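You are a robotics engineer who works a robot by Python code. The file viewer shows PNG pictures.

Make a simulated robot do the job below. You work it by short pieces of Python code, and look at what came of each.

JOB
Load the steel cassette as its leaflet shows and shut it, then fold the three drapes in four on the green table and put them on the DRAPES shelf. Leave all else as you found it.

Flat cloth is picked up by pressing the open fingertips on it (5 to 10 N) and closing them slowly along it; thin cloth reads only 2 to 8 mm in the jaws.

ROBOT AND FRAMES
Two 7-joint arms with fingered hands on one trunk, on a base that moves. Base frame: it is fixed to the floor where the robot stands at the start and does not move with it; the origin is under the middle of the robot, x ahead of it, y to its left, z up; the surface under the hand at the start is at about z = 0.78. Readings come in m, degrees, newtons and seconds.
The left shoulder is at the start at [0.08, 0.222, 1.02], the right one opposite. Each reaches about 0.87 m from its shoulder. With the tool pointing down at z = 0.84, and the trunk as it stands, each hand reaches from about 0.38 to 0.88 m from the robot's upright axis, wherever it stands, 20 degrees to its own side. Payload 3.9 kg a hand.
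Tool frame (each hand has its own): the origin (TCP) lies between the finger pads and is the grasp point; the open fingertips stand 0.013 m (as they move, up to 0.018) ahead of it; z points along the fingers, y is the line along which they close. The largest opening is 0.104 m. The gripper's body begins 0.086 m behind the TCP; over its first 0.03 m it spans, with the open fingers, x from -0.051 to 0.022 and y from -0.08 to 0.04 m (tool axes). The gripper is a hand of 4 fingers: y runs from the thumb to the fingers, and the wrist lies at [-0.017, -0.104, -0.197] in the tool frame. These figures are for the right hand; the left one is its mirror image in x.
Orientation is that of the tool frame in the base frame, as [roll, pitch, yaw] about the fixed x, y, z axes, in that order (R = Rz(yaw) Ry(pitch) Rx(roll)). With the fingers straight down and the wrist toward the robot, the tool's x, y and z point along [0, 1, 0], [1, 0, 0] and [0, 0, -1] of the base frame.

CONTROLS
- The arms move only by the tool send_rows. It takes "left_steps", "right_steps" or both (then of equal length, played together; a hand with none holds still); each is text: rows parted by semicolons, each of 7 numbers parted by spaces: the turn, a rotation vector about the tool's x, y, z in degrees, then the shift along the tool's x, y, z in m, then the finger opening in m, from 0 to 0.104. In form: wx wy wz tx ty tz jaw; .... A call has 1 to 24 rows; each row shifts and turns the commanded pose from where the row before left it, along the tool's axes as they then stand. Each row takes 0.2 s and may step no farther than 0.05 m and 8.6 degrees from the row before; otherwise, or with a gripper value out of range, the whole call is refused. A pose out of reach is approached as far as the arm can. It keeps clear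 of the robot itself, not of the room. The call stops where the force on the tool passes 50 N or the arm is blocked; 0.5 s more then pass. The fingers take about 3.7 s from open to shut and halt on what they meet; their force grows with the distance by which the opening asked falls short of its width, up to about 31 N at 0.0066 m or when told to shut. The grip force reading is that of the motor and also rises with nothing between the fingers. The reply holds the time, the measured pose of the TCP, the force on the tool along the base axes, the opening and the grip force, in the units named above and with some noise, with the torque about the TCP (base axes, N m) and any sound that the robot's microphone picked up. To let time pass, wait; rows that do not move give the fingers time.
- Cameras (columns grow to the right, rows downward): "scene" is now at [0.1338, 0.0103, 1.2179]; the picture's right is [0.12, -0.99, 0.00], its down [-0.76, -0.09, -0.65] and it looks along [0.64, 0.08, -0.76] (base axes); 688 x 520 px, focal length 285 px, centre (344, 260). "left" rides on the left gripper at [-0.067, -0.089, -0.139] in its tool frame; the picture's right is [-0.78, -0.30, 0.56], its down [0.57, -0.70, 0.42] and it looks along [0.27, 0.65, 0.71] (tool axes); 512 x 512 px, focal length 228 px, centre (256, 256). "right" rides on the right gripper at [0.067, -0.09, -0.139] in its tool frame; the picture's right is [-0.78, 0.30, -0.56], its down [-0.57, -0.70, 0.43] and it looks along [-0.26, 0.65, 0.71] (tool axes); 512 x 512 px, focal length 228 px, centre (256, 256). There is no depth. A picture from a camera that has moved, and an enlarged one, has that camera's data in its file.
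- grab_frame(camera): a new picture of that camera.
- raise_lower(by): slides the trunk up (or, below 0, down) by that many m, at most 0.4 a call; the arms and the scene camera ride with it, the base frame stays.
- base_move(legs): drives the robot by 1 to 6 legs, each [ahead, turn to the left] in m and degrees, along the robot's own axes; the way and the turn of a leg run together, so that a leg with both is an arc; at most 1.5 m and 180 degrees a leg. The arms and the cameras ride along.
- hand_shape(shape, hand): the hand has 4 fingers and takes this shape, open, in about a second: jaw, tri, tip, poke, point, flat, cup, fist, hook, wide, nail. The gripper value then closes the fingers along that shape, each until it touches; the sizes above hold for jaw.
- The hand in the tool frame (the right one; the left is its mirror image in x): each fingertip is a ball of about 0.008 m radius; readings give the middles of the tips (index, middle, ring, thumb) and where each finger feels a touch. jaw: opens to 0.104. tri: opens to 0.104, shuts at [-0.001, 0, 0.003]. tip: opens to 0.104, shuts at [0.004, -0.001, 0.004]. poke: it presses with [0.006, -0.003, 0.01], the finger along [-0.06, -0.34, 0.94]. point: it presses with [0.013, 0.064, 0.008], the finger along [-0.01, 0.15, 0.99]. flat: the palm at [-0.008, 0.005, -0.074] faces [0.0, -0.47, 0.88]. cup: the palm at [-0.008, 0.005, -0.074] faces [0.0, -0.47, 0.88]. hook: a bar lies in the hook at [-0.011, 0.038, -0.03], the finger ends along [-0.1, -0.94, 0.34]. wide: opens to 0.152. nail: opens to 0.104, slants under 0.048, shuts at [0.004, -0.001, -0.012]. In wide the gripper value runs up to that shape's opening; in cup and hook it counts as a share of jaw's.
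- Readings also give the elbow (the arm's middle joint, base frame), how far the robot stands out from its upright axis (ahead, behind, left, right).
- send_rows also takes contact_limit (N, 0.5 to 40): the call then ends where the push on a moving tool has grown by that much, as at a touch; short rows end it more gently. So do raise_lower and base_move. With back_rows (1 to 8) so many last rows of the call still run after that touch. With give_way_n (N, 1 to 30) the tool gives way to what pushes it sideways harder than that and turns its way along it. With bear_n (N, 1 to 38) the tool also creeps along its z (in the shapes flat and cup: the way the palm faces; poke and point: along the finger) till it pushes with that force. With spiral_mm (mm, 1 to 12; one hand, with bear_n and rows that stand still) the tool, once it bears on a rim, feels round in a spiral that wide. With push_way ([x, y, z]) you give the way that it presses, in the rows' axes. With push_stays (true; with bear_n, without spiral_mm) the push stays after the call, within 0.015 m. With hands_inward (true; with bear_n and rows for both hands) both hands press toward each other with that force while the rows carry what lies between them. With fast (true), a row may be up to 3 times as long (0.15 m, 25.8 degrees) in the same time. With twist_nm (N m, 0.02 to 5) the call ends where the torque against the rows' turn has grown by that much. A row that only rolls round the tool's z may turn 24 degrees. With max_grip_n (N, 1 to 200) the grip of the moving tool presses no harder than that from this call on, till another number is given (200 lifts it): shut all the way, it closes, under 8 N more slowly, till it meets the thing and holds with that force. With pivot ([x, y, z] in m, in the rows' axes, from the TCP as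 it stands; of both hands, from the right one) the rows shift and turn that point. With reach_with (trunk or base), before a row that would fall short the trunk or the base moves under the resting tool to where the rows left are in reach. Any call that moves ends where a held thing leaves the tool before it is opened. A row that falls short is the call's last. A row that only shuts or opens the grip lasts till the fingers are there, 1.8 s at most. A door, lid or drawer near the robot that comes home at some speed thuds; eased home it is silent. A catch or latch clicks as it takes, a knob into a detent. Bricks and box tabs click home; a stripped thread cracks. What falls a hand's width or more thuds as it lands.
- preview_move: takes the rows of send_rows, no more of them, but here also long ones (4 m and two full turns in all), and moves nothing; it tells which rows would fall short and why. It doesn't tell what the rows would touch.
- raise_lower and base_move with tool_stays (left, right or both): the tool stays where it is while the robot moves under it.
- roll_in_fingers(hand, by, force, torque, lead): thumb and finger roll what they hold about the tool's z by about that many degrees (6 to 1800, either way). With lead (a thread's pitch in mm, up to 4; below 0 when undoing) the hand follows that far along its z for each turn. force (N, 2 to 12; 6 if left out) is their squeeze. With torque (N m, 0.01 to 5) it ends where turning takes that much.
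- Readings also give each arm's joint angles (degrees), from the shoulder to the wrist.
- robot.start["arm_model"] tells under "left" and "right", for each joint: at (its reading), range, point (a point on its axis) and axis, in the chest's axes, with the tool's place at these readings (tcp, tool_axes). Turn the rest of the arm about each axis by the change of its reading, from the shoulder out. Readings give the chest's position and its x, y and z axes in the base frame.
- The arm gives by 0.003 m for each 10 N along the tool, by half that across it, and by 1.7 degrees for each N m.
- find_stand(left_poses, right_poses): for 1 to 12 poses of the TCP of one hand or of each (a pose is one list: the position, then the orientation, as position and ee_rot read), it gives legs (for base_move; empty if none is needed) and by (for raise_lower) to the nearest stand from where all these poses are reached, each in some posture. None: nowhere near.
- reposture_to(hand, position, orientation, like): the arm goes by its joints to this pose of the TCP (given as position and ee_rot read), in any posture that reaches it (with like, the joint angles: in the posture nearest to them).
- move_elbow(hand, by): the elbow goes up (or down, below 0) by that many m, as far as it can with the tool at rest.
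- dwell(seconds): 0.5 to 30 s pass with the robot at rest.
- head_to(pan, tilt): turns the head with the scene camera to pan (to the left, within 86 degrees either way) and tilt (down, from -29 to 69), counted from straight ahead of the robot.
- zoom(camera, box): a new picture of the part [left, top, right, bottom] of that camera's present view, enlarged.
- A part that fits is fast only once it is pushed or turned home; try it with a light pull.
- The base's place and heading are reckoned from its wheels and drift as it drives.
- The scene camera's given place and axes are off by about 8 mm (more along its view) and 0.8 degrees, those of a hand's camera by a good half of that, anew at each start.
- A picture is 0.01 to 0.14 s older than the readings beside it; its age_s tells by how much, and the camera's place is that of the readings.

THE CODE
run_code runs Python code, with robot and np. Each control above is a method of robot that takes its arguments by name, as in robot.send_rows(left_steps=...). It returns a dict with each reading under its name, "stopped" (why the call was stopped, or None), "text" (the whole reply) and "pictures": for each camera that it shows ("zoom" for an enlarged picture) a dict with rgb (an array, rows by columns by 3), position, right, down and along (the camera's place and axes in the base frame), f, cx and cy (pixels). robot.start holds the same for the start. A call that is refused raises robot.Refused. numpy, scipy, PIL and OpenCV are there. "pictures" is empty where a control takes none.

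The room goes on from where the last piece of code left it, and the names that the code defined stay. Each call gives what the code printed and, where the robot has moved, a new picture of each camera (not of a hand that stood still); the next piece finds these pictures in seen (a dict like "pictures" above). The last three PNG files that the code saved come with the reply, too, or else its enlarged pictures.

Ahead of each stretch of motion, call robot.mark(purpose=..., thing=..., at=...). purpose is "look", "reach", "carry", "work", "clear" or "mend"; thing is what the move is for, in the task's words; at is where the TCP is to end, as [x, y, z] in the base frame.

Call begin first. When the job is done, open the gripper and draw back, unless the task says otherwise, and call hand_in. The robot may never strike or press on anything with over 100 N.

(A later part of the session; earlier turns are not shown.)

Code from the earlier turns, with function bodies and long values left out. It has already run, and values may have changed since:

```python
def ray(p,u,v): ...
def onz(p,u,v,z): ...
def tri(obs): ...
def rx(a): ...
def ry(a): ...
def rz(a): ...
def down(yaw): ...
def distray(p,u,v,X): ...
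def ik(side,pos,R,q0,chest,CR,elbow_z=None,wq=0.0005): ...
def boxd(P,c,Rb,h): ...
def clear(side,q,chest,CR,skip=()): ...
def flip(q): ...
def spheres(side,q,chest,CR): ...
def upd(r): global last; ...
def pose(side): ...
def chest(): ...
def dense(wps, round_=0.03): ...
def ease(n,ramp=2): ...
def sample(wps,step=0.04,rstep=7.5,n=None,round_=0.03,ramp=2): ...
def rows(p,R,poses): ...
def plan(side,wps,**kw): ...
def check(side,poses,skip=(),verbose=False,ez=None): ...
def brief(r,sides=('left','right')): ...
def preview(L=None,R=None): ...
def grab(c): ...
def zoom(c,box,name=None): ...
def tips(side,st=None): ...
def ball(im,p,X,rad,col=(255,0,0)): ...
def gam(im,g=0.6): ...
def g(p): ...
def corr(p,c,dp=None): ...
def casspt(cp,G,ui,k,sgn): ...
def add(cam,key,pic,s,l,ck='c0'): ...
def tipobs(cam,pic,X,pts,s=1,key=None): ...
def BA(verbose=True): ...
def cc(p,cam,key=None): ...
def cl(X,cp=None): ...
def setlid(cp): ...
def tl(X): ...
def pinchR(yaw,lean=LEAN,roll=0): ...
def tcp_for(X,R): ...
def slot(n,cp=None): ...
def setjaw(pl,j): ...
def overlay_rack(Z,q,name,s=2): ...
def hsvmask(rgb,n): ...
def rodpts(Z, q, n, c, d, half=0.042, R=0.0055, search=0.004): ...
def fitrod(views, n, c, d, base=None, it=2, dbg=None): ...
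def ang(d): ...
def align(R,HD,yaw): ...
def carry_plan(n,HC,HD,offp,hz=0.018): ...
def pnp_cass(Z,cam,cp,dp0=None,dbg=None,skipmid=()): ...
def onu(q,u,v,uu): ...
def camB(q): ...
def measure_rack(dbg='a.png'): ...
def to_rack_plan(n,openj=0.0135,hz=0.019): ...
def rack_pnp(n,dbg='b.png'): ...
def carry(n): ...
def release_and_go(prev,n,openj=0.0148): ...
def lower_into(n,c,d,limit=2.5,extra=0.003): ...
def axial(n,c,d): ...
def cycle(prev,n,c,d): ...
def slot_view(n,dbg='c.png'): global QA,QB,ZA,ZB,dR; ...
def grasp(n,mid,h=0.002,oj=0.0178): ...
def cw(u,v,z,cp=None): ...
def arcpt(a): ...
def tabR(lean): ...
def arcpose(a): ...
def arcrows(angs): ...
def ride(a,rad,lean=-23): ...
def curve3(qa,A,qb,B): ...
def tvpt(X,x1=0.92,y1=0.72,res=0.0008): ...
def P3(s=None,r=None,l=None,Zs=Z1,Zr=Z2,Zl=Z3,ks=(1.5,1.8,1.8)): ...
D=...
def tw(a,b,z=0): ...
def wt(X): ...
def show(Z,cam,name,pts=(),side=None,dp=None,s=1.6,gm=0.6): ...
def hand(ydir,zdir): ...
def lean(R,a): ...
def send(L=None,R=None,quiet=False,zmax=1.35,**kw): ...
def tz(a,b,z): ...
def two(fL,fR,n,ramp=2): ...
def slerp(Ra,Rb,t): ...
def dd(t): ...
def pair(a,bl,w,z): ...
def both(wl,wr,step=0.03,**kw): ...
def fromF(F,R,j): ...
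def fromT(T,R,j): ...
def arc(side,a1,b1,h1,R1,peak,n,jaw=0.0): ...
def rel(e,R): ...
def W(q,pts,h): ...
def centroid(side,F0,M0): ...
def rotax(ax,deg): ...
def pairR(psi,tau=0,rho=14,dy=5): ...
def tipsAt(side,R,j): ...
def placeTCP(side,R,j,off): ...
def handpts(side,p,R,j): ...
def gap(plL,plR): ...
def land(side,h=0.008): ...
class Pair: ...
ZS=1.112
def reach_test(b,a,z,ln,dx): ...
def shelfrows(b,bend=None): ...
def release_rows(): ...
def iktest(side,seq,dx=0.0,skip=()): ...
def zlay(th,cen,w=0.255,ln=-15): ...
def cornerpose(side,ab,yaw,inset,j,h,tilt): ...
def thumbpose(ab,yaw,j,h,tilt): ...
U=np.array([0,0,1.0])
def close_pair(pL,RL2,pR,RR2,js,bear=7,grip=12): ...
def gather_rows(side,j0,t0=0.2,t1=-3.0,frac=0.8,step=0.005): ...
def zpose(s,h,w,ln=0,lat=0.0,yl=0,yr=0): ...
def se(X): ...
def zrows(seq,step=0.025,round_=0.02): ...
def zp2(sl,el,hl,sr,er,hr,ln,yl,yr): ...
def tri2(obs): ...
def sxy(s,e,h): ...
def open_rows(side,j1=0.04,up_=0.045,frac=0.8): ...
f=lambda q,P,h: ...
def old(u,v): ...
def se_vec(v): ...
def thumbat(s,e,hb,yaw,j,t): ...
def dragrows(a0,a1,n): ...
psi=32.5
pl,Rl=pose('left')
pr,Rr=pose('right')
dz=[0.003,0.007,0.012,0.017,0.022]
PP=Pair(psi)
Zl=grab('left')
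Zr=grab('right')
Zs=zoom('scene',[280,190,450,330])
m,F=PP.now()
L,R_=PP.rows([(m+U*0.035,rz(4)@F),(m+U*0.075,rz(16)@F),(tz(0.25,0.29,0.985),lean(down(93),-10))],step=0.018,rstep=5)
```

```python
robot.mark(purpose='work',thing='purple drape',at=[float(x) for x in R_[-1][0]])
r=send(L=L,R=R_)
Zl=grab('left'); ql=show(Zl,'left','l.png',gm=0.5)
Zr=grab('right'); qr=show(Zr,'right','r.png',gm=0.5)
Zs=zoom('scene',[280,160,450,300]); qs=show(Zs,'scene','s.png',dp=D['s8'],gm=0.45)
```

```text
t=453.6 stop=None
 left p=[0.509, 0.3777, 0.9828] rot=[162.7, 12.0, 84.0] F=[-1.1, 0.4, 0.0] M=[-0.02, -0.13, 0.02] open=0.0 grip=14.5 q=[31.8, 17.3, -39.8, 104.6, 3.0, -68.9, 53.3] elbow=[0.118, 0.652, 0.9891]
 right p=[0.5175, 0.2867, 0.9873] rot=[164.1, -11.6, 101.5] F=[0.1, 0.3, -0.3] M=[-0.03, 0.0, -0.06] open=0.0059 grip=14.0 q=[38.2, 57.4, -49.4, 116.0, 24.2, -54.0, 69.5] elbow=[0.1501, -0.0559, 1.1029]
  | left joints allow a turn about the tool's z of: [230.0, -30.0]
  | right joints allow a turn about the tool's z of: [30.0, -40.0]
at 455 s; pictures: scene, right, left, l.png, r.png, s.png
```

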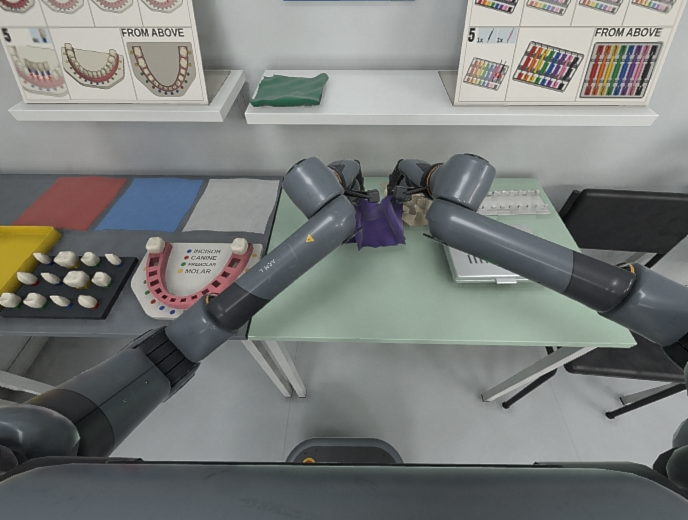

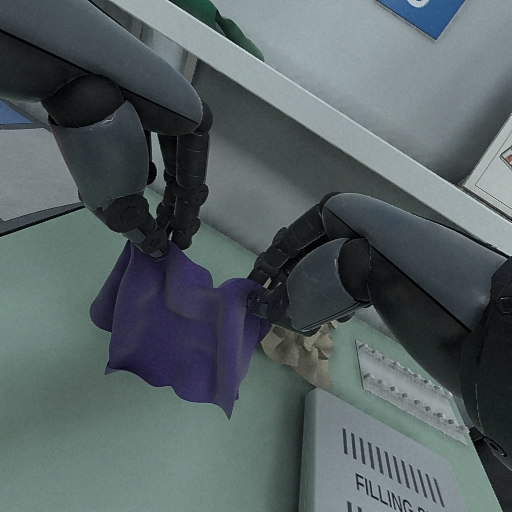

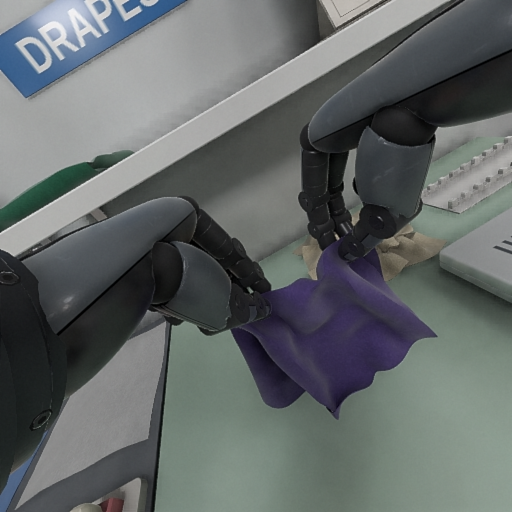

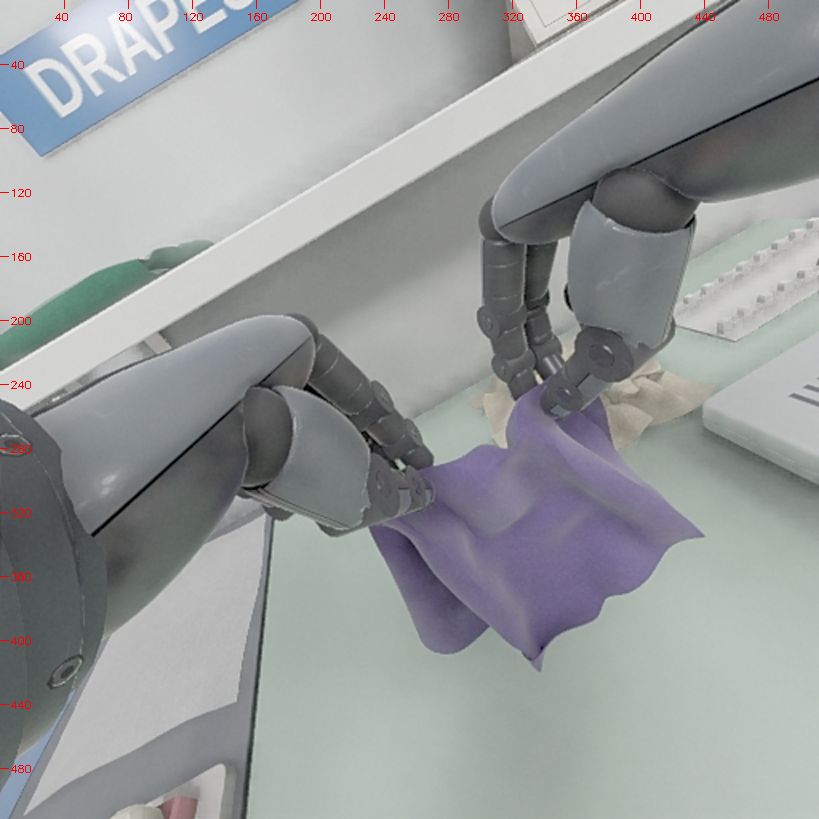

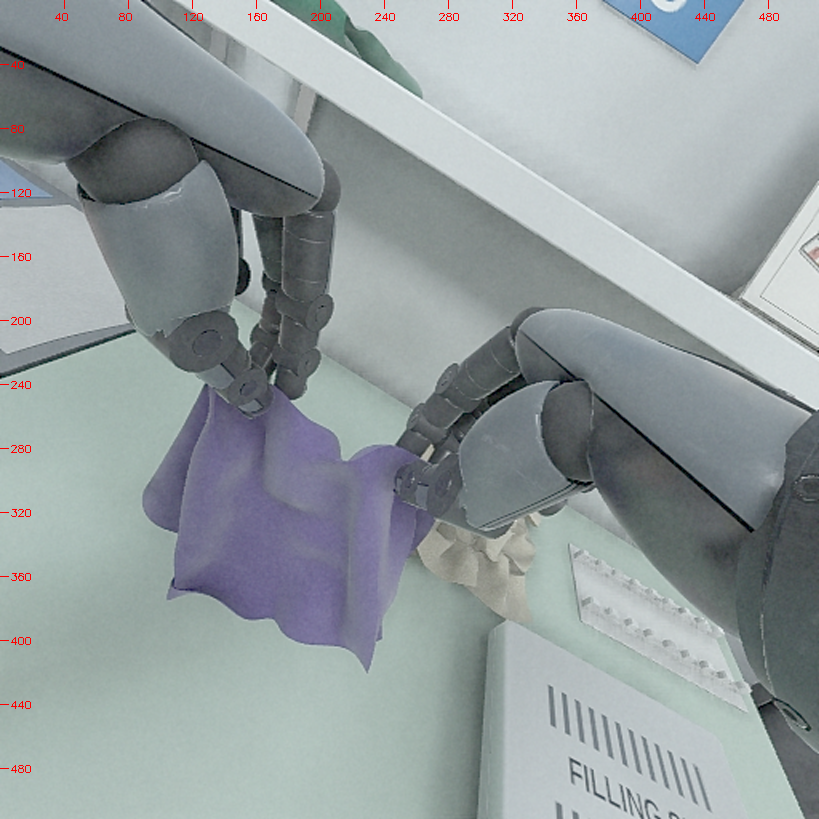

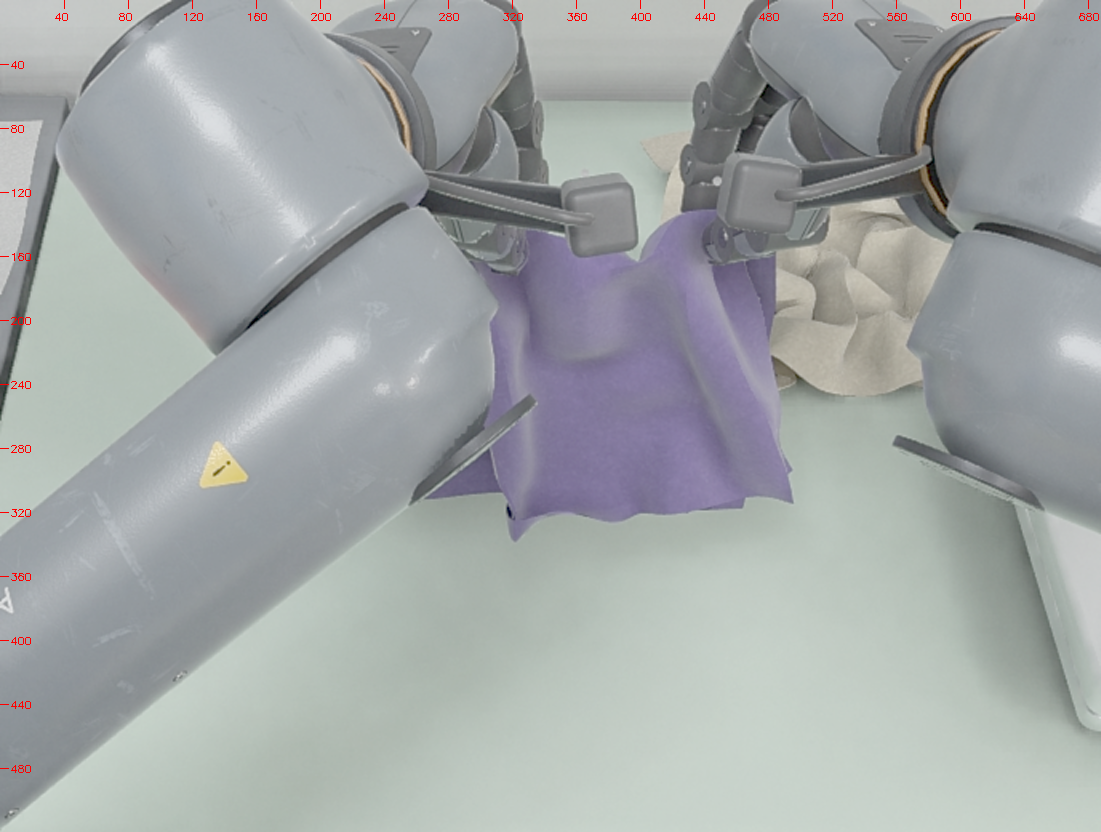

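```python
m,F=PP.now(); print(PP.oL,PP.oR)
oL0,oR0=PP.oL.copy(),PP.oR.copy()
b=0.29
wps=[(tw(0.24,b,0.162),lean(down(93),-15)),(tw(0.16,b,0.10),lean(down(93),-24)),(tw(0.085,b,0.028),lean(down(93),-30))]
pl=sample([(m,F,0.0)]+[(w[0],w[1],0.0) for w in wps],step=0.022)
k=lambda i:1+0.11*min(1,(i+1)/4)
L=[(m_+F_@(oL0*k(i)),F_@PP.RL,0.0) for i,(m_,F_,_) in enumerate(pl)]; R_=[(m_+F_@(oR0*k(i)),F_@PP.RR,0.0) for i,(m_,F_,_) in enumerate(pl)]
PP.oL=oL0*1.11; PP.oR=oR0*1.11
print(len(L),gap(L,R_).min()); check('left',L); check('right',R_)
robot.mark(purpose='work',thing='purple drape',at=[float(x) for x in R_[-1][0]])
r=send(L=L,R=R_)
Zl=grab('left'); ql=show(Zl,'left','l.png',gm=0.5)
Zr=grab('right'); qr=show(Zr,'right','r.png',gm=0.5)
Zs=zoom('scene',[280,215,450,355]); qs=show(Zs,'scene','s.png',dp=D['s8'],gm=0.45)
```

```text
[ 0.0462 -0.0022  0.0012] [-0.0462  0.0022 -0.0012]
14 0.019
end q [-10.  21. -49.  99. -75. -31.  99.] {'table': (0.037, 'hand', 13), 'shelf': (0.103, 'hand', 0), 'shelf2': (0.246, 'hand', 0), 'wall': (0.321, 'hand', 0), 'cass': (0.268, 'hand', 10), 'model': (0.129, 'fore', 2), 'leaflet': (0.269, 'hand', 0), 'leaflet2': (0.326, 'hand', 0)}
end q [-13.  43. -42. 110. -68. -28. 107.] {'table': (0.046, 'hand', 13), 'shelf': (0.097, 'hand', 0), 'shelf2': (0.376, 'hand', 0), 'wall': (0.316, 'hand', 0), 'cass': (0.132, 'hand', 11), 'model': (0.332, 'cam', 10), 'leaflet': (0.168, 'hand', 0), 'leaflet2': (0.455, 'hand', 0)}
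t=458.9 stop=None
 left p=[0.3452, 0.3748, 0.8038] rot=[142.4, 9.3, 80.2] F=[-0.9, -0.5, 0.6] M=[0.08, -0.03, 0.08] open=0.0 grip=14.1 q=[-11.3, 19.2, -47.6, 98.8, -77.0, -29.3, 99.0] elbow=[-0.1071, 0.6621, 0.9372]
 right p=[0.3543, 0.2718, 0.8122] rot=[144.3, -6.8, 105.2] F=[0.1, 1.4, -0.4] M=[-0.04, -0.03, -0.16] open=0.0059 grip=14.1 q=[-14.4, 41.4, -40.2, 109.0, -69.2, -25.7, 106.3] elbow=[-0.076, -0.0328, 0.9902]
  | left joints allow a turn about the tool's z of: [300.0, -50.0]
  | right joints allow a turn about the tool's z of: [40.0, -140.0]
at 459 s; pictures: scene, right, left, l.png, r.png, s.png
```

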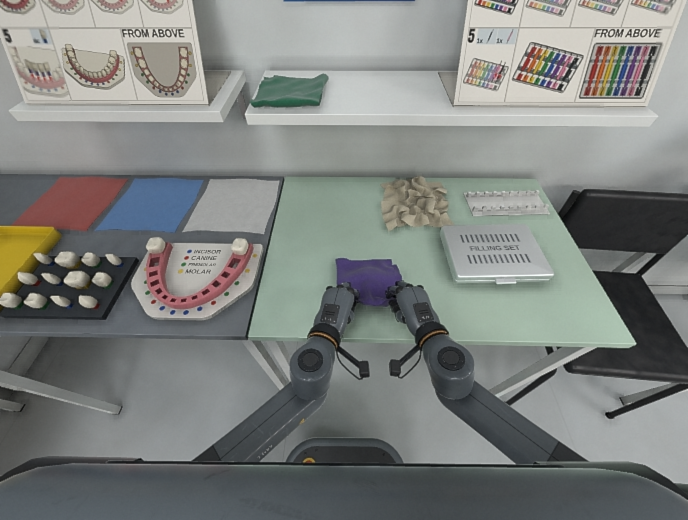

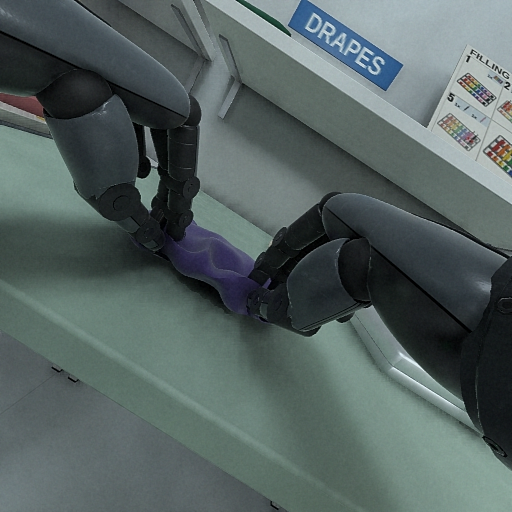

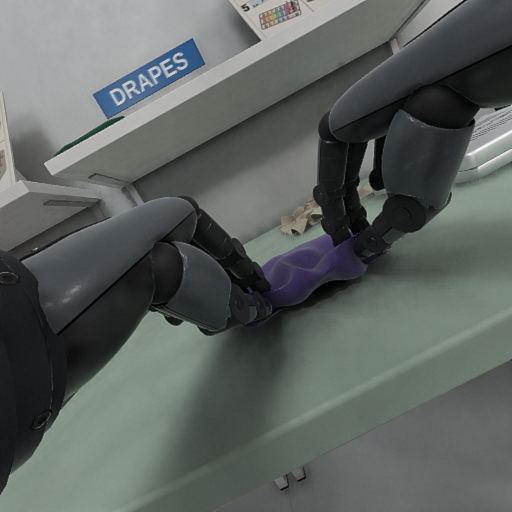

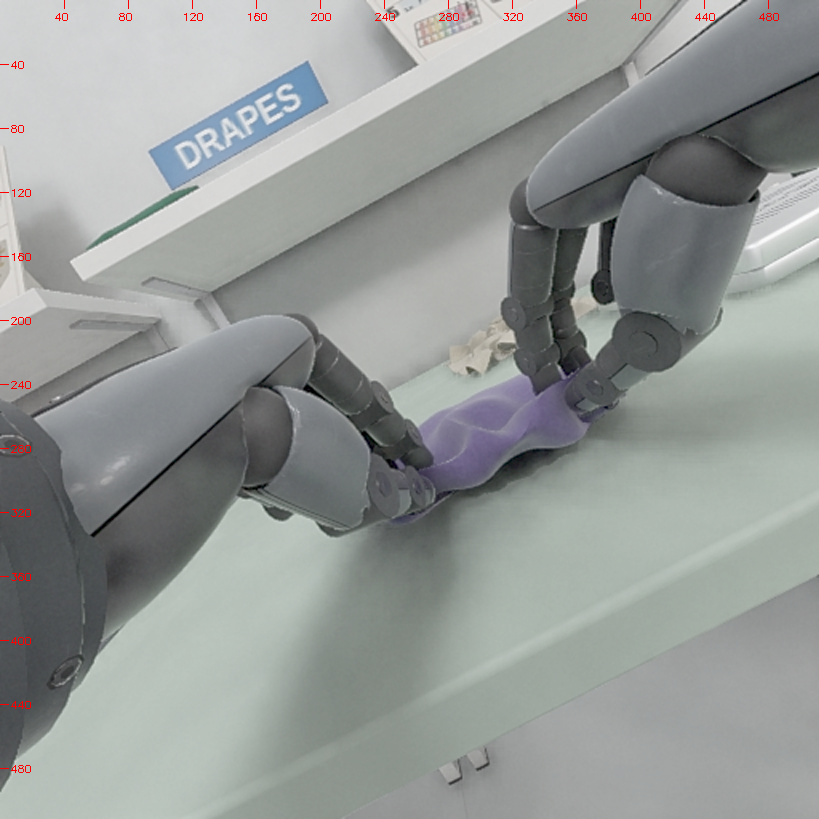

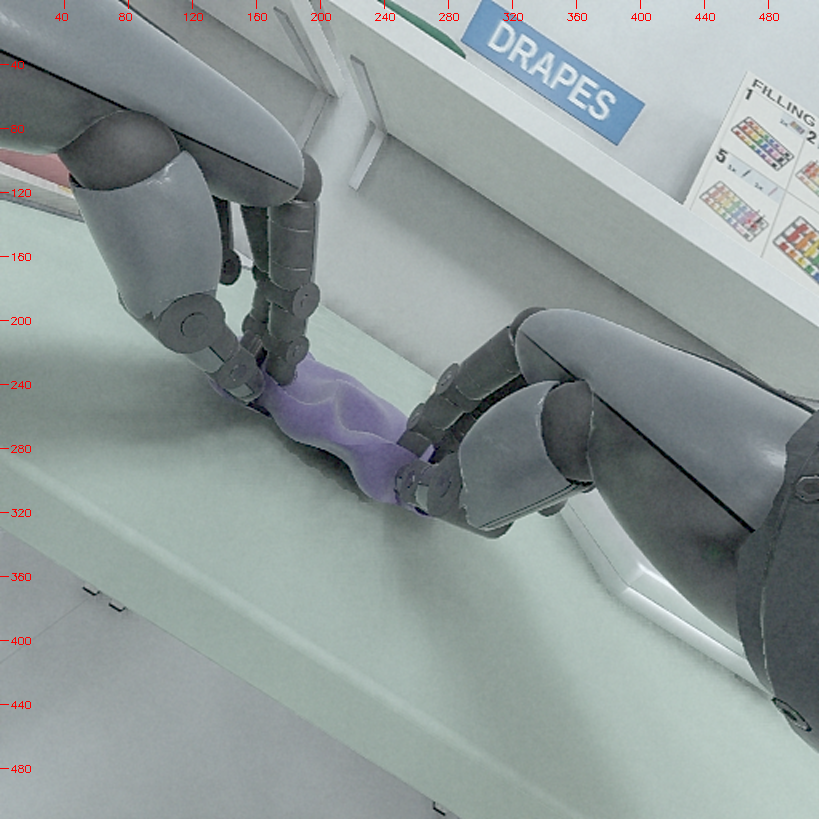

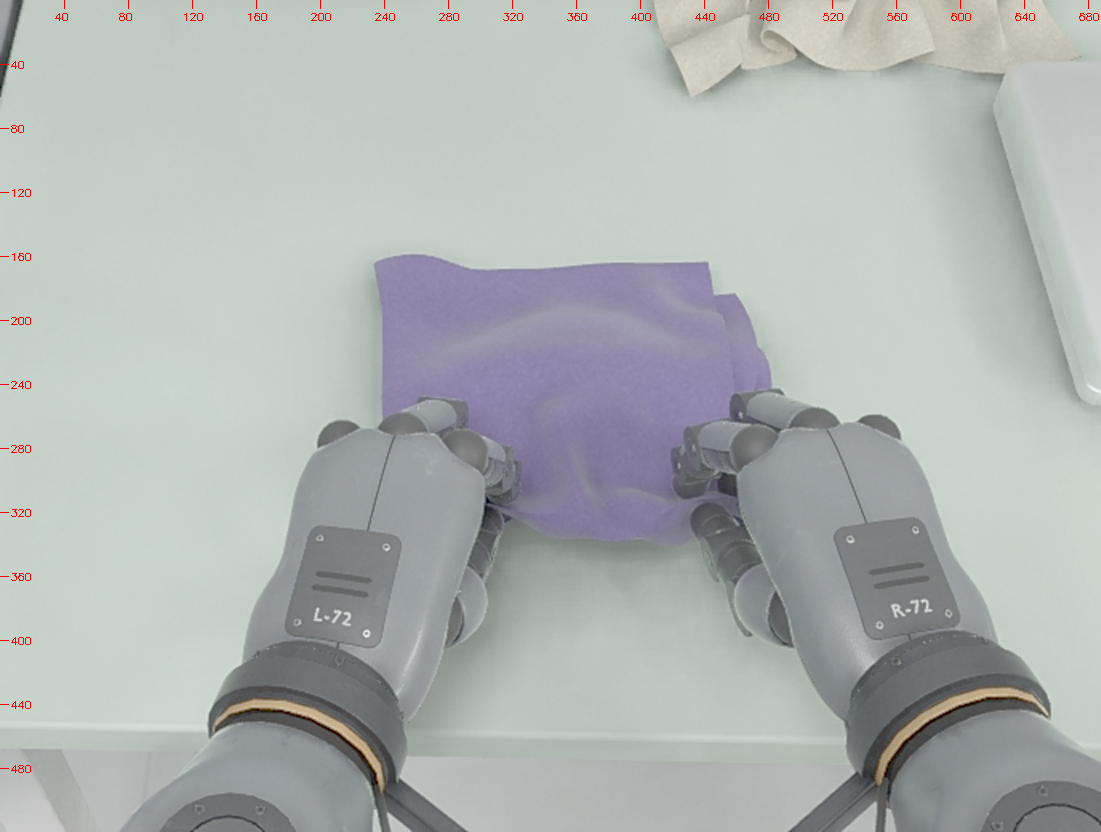

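```python
print('stack',W(qs,[(234,163),(442,163),(460,184),(481,240),(240,260)],0.012), wt(PP.now()[0]))
Zs2=zoom('scene',[400,0,560,120]); qs2=show(Zs2,'scene','s.png',dp=D['s8'],gm=0.9)
Zr=zoom('right',[370,10,510,150]); qr=show(Zr,'right','r.png',gm=0.6)
Zl=zoom('left',[190,0,330,140]); ql=show(Zl,'left','l.png',gm=0.6)
```

```text
stack [[0.223, 0.195], [0.225, 0.35], [0.206, 0.361], [0.157, 0.372], [0.139, 0.202]] [0.0857 0.2906 0.028 ]
at 459 s; pictures: s.png, r.png, l.png
```

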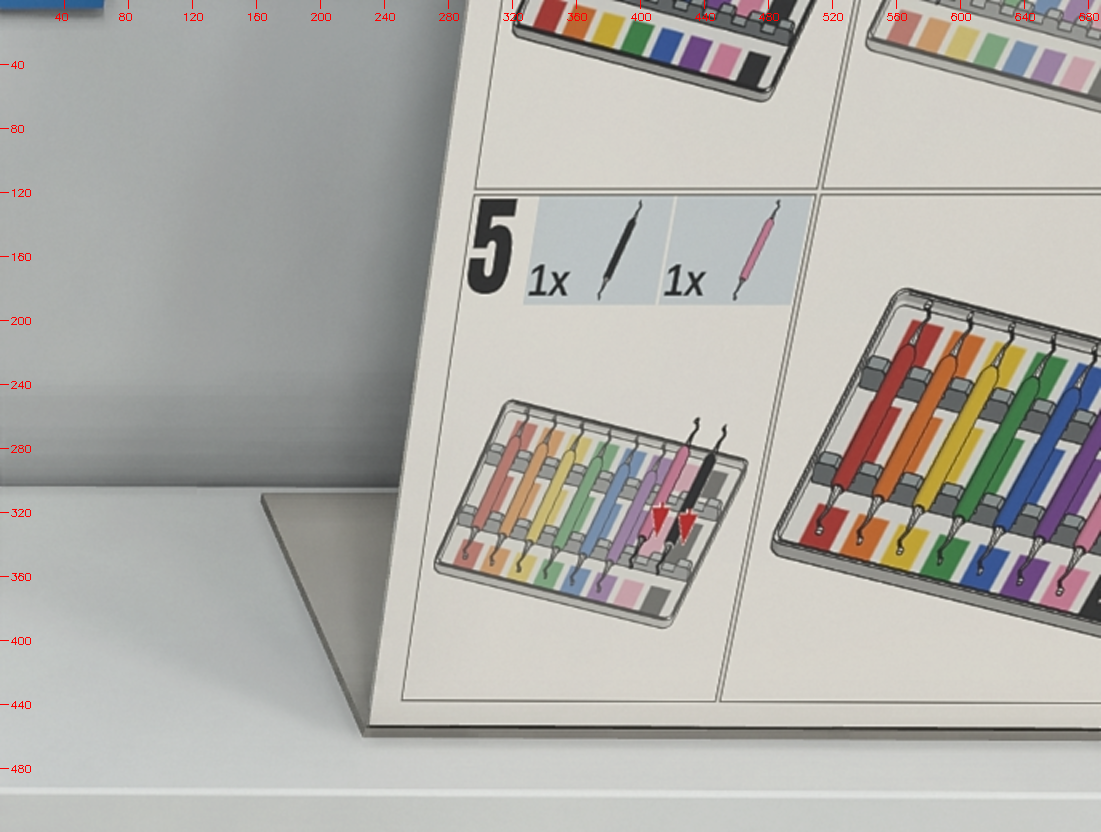

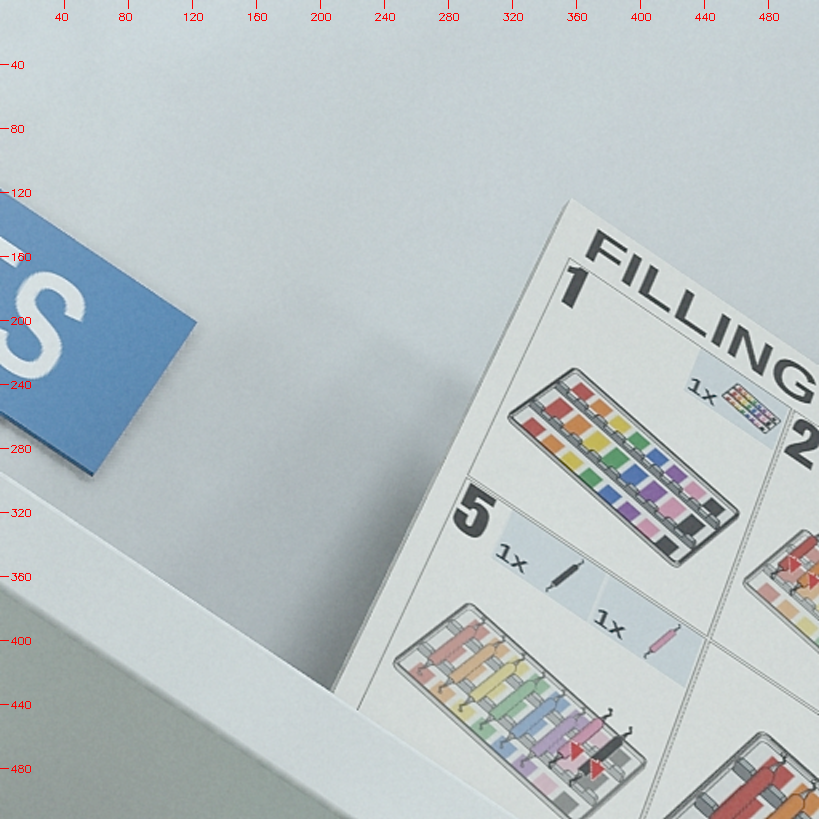

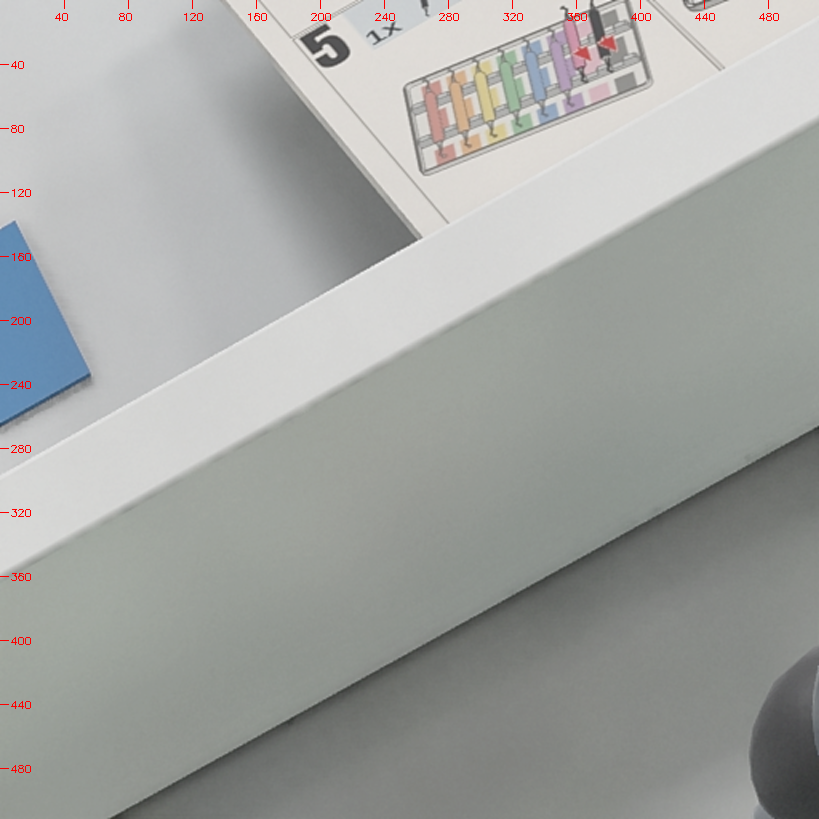

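```python
X,e=tri([(qs2,296,121),(qr,294,298),(ql,183,24)]); print('mid',wt(X),X[2],e); Xm=X
B=onz(qs2,231,454,ZS+0.004); print('bottom',wt(B), wt(onz(qs2,164,309,ZS+0.004)))
X2,e=tri([(qs2,515,120),(qr,443,400)]); print(wt(X2),e)
o,d=ray(qr,356,124); 
am,bm,hm=wt(Xm); a0,b0,h0=wt(B); slope=(am-a0)/(hm-h0); print('lean',np.degrees(np.arctan(slope)))
def leafd(P,rr):
    out=[]
    for X,r_ in zip(P,rr):
        a,b,h=wt(X); n=(a0+slope*(h-h0)-a)/np.hypot(1,slope); db=b0-b
        out.append((np.hypot(max(n,0),max(db,0)) if (n>0 or db>0) else max(n,db))-r_)
    return min(out)
def pairat(m,F): return (m+F@PP.oL,F@PP.RL,0.0),(m+F@PP.oR,F@PP.RR,0.0)
for a,z,ln in [(0.565,0.178,-48),(0.49,0.095,-43),(0.45,0.06,-40),(0.42,0.032,-38)]:
    print(a,[round(leafd(*handpts('right',*pairat(tz(a,b,ZS+z),lean(down(93),ln))[1])),3) for b in (0.31,0.33,0.35,0.37)])
```

```text
mid [0.4795 0.4757 0.4573] 1.2372739313427592 [0.0033, 0.0074, 0.0079]
bottom [0.4118 0.4637 0.336 ] [0.6006 0.4633 0.336 ]
[0.4706 0.5723 0.4603] [0.0011, 0.0011]
lean 29.153186070516075
0.565 [np.float64(0.045), np.float64(0.025), np.float64(0.005), np.float64(-0.015)]
0.49 [np.float64(0.048), np.float64(0.029), np.float64(0.013), np.float64(0.005)]
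0.45 [np.float64(0.054), np.float64(0.038), np.float64(0.025), np.float64(0.019)]
0.42 [np.float64(0.06), np.float64(0.045), np.float64(0.034), np.float64(0.024)]
at 459 s; pictures: none, as the robot has not moved
```

```python
b=0.30
L,R_=PP.rows([(tw(0.13,b,0.10),lean(down(93),-26)),(tw(0.2,b+0.01,0.21),lean(down(93),-24)),(tz(0.27,0.33,1.24),lean(down(93),-42)),(tz(0.32,0.335,1.32),lean(down(93),-48))],step=0.035,rstep=6)
print(len(L),gap(L,R_).min()); check('left',L); check('right',R_); preview(L=L,R=R_)
```

```text
19 0.027
end q [ 59.  11. -30.  95. -11. -59.  50.] {'table': (0.047, 'hand', 0), 'shelf': (0.127, 'hand', 10), 'shelf2': (0.283, 'hand', 9), 'wall': (0.278, 'hand', 18), 'cass': (0.266, 'hand', 1), 'model': (0.137, 'elbow', 12), 'leaflet': (0.201, 'hand', 18), 'leaflet2': (0.341, 'hand', 18)}
end q [ 56.  67. -36. 112.  20. -44.  65.] {'table': (0.056, 'hand', 0), 'shelf': (0.127, 'hand', 10), 'shelf2': (0.415, 'hand', 8), 'wall': (0.278, 'hand', 18), 'cass': (0.132, 'hand', 0), 'model': (0.336, 'cam', 0), 'leaflet': (0.096, 'hand', 18), 'leaflet2': (0.483, 'hand', 18)}
every row is in reach
left fingertips at the last pose, as now bent (base frame): [[0.591, 0.336, 1.32], [0.593, 0.354, 1.317], [0.537, 0.389, 1.345], [0.581, 0.343, 1.308]]
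right fingertips at the last pose, as now bent (base frame): [[0.596, 0.249, 1.331], [0.599, 0.23, 1.329], [0.545, 0.193, 1.358], [0.585, 0.24, 1.319]]
at 459 s; pictures: scene
```

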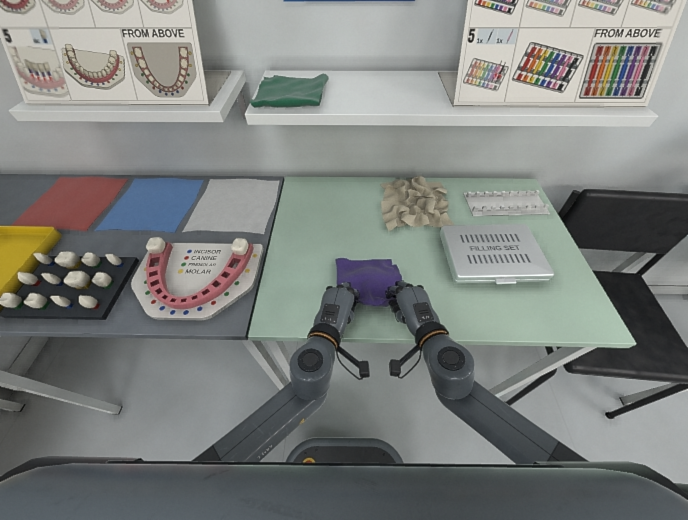

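```python
robot.mark(purpose='carry',thing='purple drape',at=[float(x) for x in tz(0.42,0.41,ZS+0.03)])
r=send(L=L,R=R_)
Zl=grab('left'); ql=show(Zl,'left','l.png',gm=0.5)
Zr=grab('right'); qr=show(Zr,'right','r.png',gm=0.5)
```

```text
t=463.4 stop=None
 left p=[0.5835, 0.3429, 1.3161] rot=[124.9, 6.1, 77.4] F=[-0.6, -2.6, 0.7] M=[0.08, 0.03, 0.12] open=0.0 grip=13.7 q=[60.0, 12.5, -30.6, 95.5, -9.1, -59.1, 50.9] elbow=[0.2178, 0.603, 1.0969]
 right p=[0.5887, 0.2384, 1.3245] rot=[127.1, -2.4, 106.3] F=[-0.1, 3.4, -0.8] M=[0.03, -0.06, -0.21] open=0.0058 grip=13.7 q=[55.0, 66.0, -34.4, 112.2, 20.3, -44.5, 64.0] elbow=[0.175, -0.066, 1.192]
  | left joints allow a turn about the tool's z of: [230.0, -40.0]
  | right joints allow a turn about the tool's z of: [40.0, -30.0]
at 464 s; pictures: scene, right, left, l.png, r.png
```

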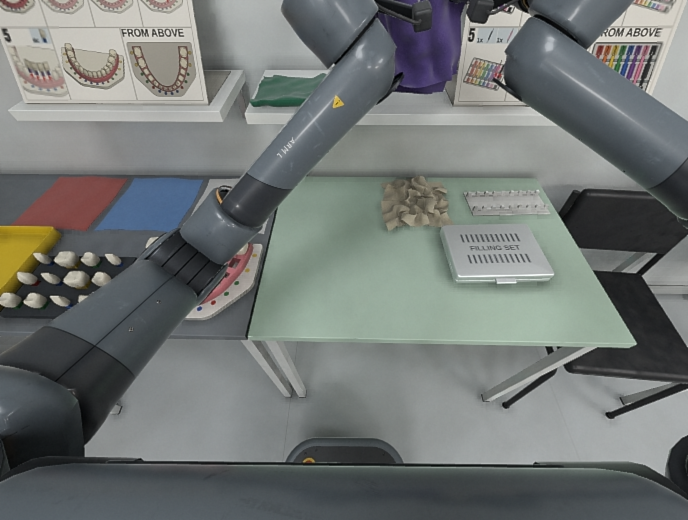

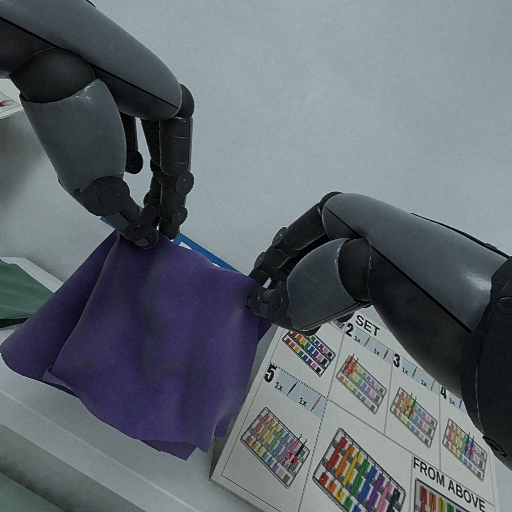

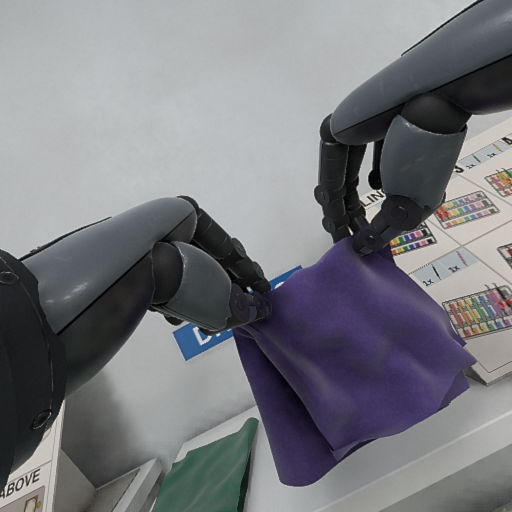

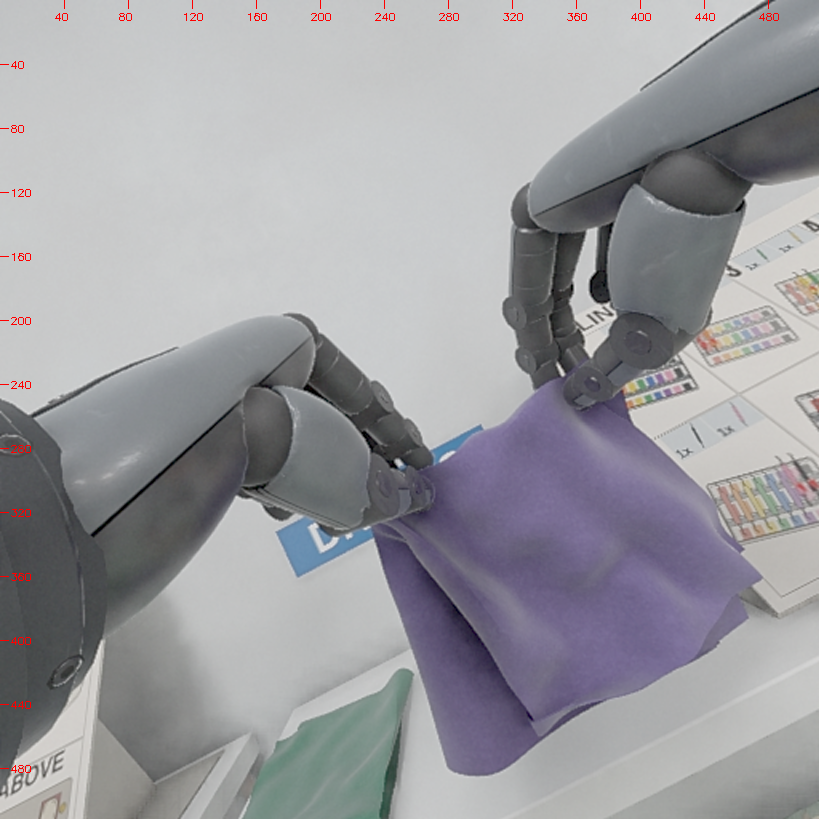

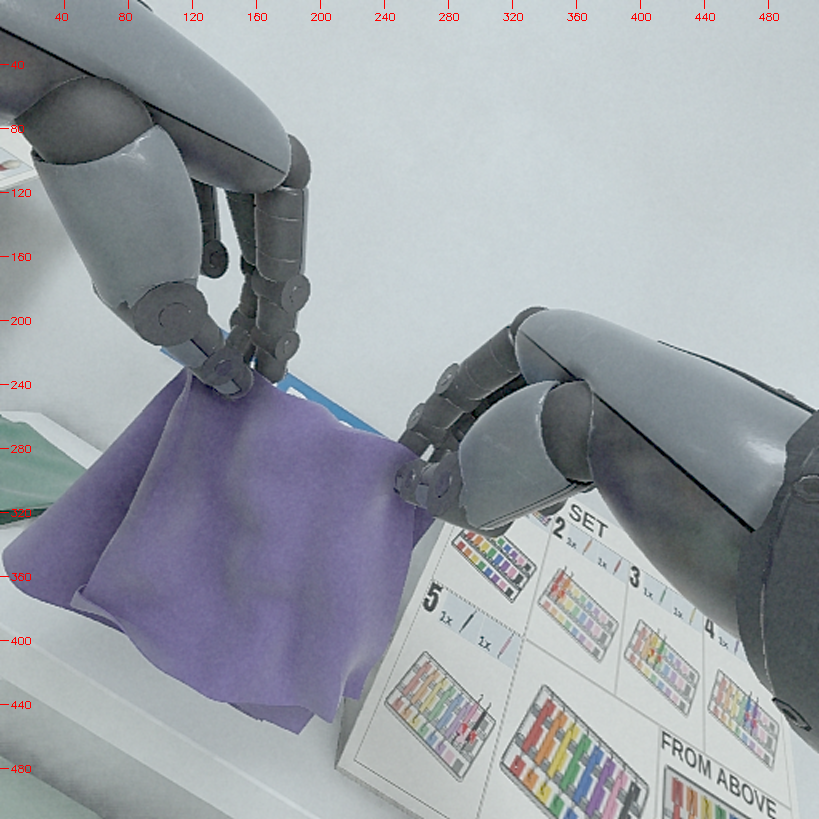

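```python
r=upd(robot.base_move(legs=[[0.09,0]])); brief(r)
m,F=PP.now(); print(wt(m),m[2]); print(np.linalg.norm(pose('left')[0]-pose('right')[0]), np.linalg.norm(PP.oL-PP.oR))
Zs2=zoom('scene',[230,0,560,250]); qs2=show(Zs2,'scene','s.png',dp=D['s8'],gm=0.8)
```

```text
t=466.2 stop=None
 left p=[0.675, 0.3492, 1.3146] rot=[124.9, 6.1, 77.4] F=[-0.4, -2.8, 1.4] M=[0.12, 0.1, 0.13] open=0.0 grip=13.9 q=[59.9, 12.6, -30.6, 95.4, -9.3, -58.8, 50.9] elbow=[0.3061, 0.6091, 1.0967]
 right p=[0.6797, 0.2445, 1.3226] rot=[127.2, -2.5, 106.4] F=[-0.1, 4.1, -0.2] M=[-0.02, 0.02, -0.28] open=0.0058 grip=14.3 q=[54.9, 65.9, -34.4, 112.1, 20.1, -44.5, 64.1] elbow=[0.264, -0.0599, 1.1921]
[0.4114 0.3341 0.5386] 1.3186
0.10511032299446141 0.10278052293306987
at 466 s; pictures: scene, right, left, s.png
```

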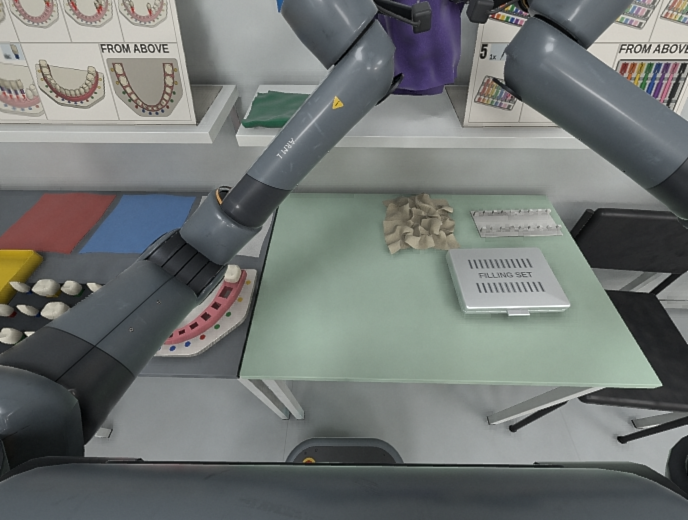

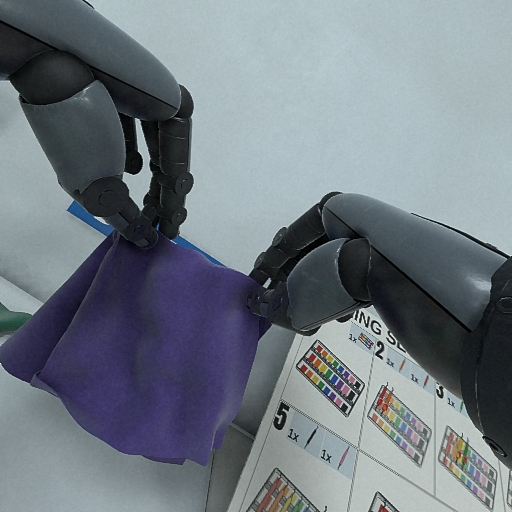

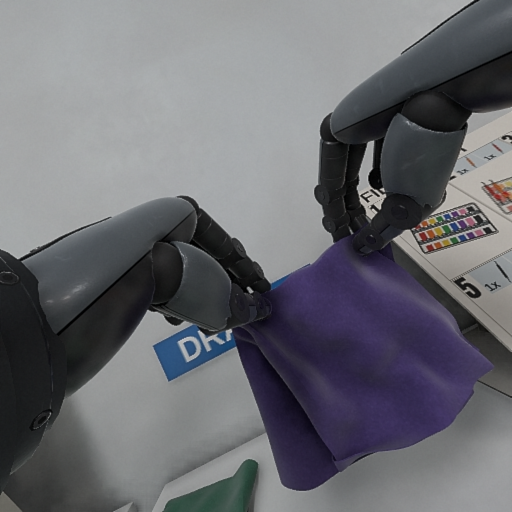

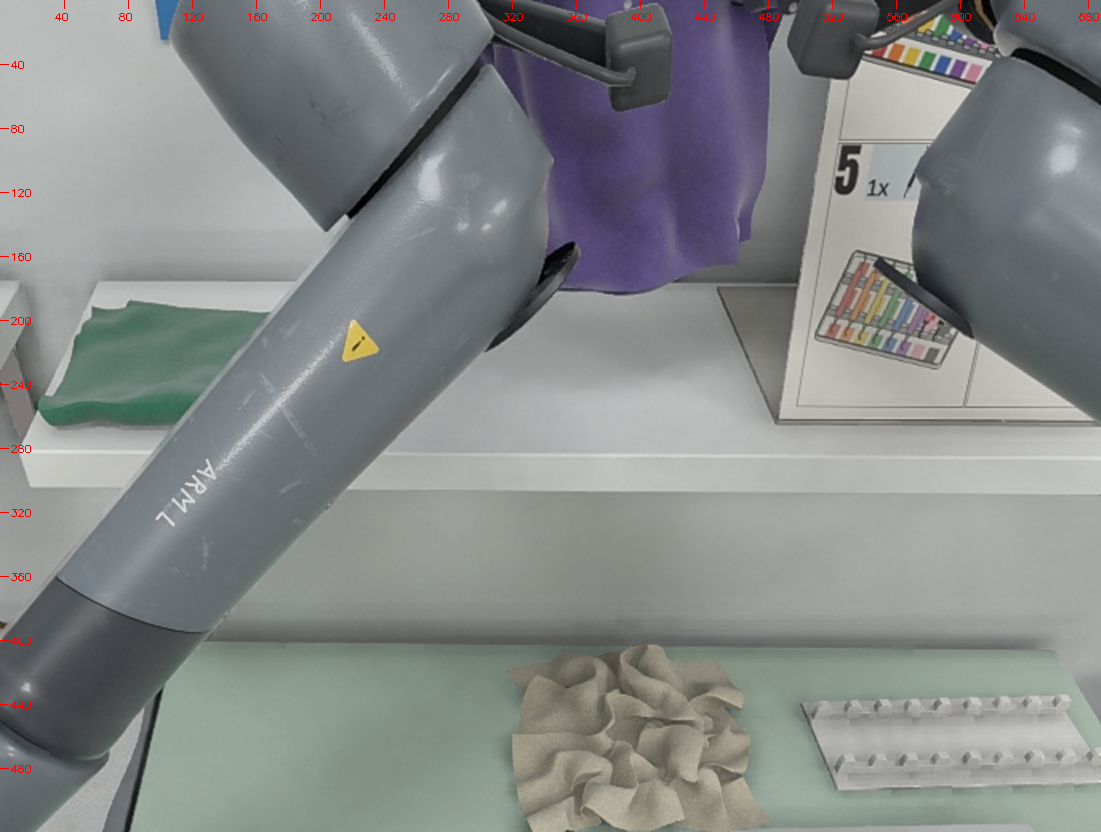

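```python
print(wt(onz(qs2,487,262,ZS+0.004)), wt(onz(qs2,449,180,ZS+0.004)), 'shelf front', wt(onz(qs2,400,284,ZS)))
PP.oL*=0.975; PP.oR*=0.975
L,R_=PP.rows([(tz(0.53,0.332,ZS+0.195),lean(down(93),-48)),(tz(0.565,0.332,ZS+0.178),lean(down(93),-48)),(tz(0.55,0.333,ZS+0.15),lean(down(93),-47)),(tz(0.49,0.338,ZS+0.095),lean(down(93),-43)),(tz(0.42,0.35,ZS+0.034),lean(down(93),-38))],step=0.026,rstep=7,round_=0.015)
print(len(L),gap(L,R_).min(),[round(float(leafd(*handpts('right',*x))),3) for x in R_]); check('left',L); check('right',R_); preview(L=L,R=R_)
```

```text
[0.4109 0.4642 0.336 ] [0.5993 0.4639 0.336 ] shelf front [0.3768 0.3744 0.332 ]
16 0.024 [0.103, 0.092, 0.077, 0.067, 0.051, 0.034, 0.024, 0.023, 0.022, 0.022, 0.023, 0.024, 0.027, 0.031, 0.034, 0.036]
end q [ 45.   8. -37.  91. -18. -52.  57.] {'table': (0.183, 'elbow', 15), 'shelf': (0.04, 'hand', 15), 'shelf2': (0.198, 'fore', 7), 'wall': (0.039, 'hand', 6), 'cass': (0.388, 'cap', 15), 'model': (0.121, 'elbow', 15), 'leaflet': (0.145, 'cam', 6), 'leaflet2': (0.26, 'fore', 6)}
end q [ 38.  61. -36. 110.  10. -38.  67.] {'table': (0.28, 'elbow', 14), 'shelf': (0.05, 'hand', 15), 'shelf2': (0.395, 'cam', 9), 'wall': (0.039, 'hand', 6), 'cass': (0.287, 'fore', 14), 'model': (0.508, 'cam', 15), 'leaflet': (-0.009, 'neck', 7), 'leaflet2': (0.433, 'cam', 6)}
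every row is in reach
left fingertips at the last pose, as now bent (base frame): [[0.69, 0.323, 1.146], [0.691, 0.341, 1.143], [0.641, 0.376, 1.18], [0.678, 0.33, 1.136]]
right fingertips at the last pose, as now bent (base frame): [[0.697, 0.242, 1.157], [0.699, 0.223, 1.154], [0.651, 0.187, 1.192], [0.684, 0.233, 1.147]]
at 470 s; pictures: scene, right, left
```

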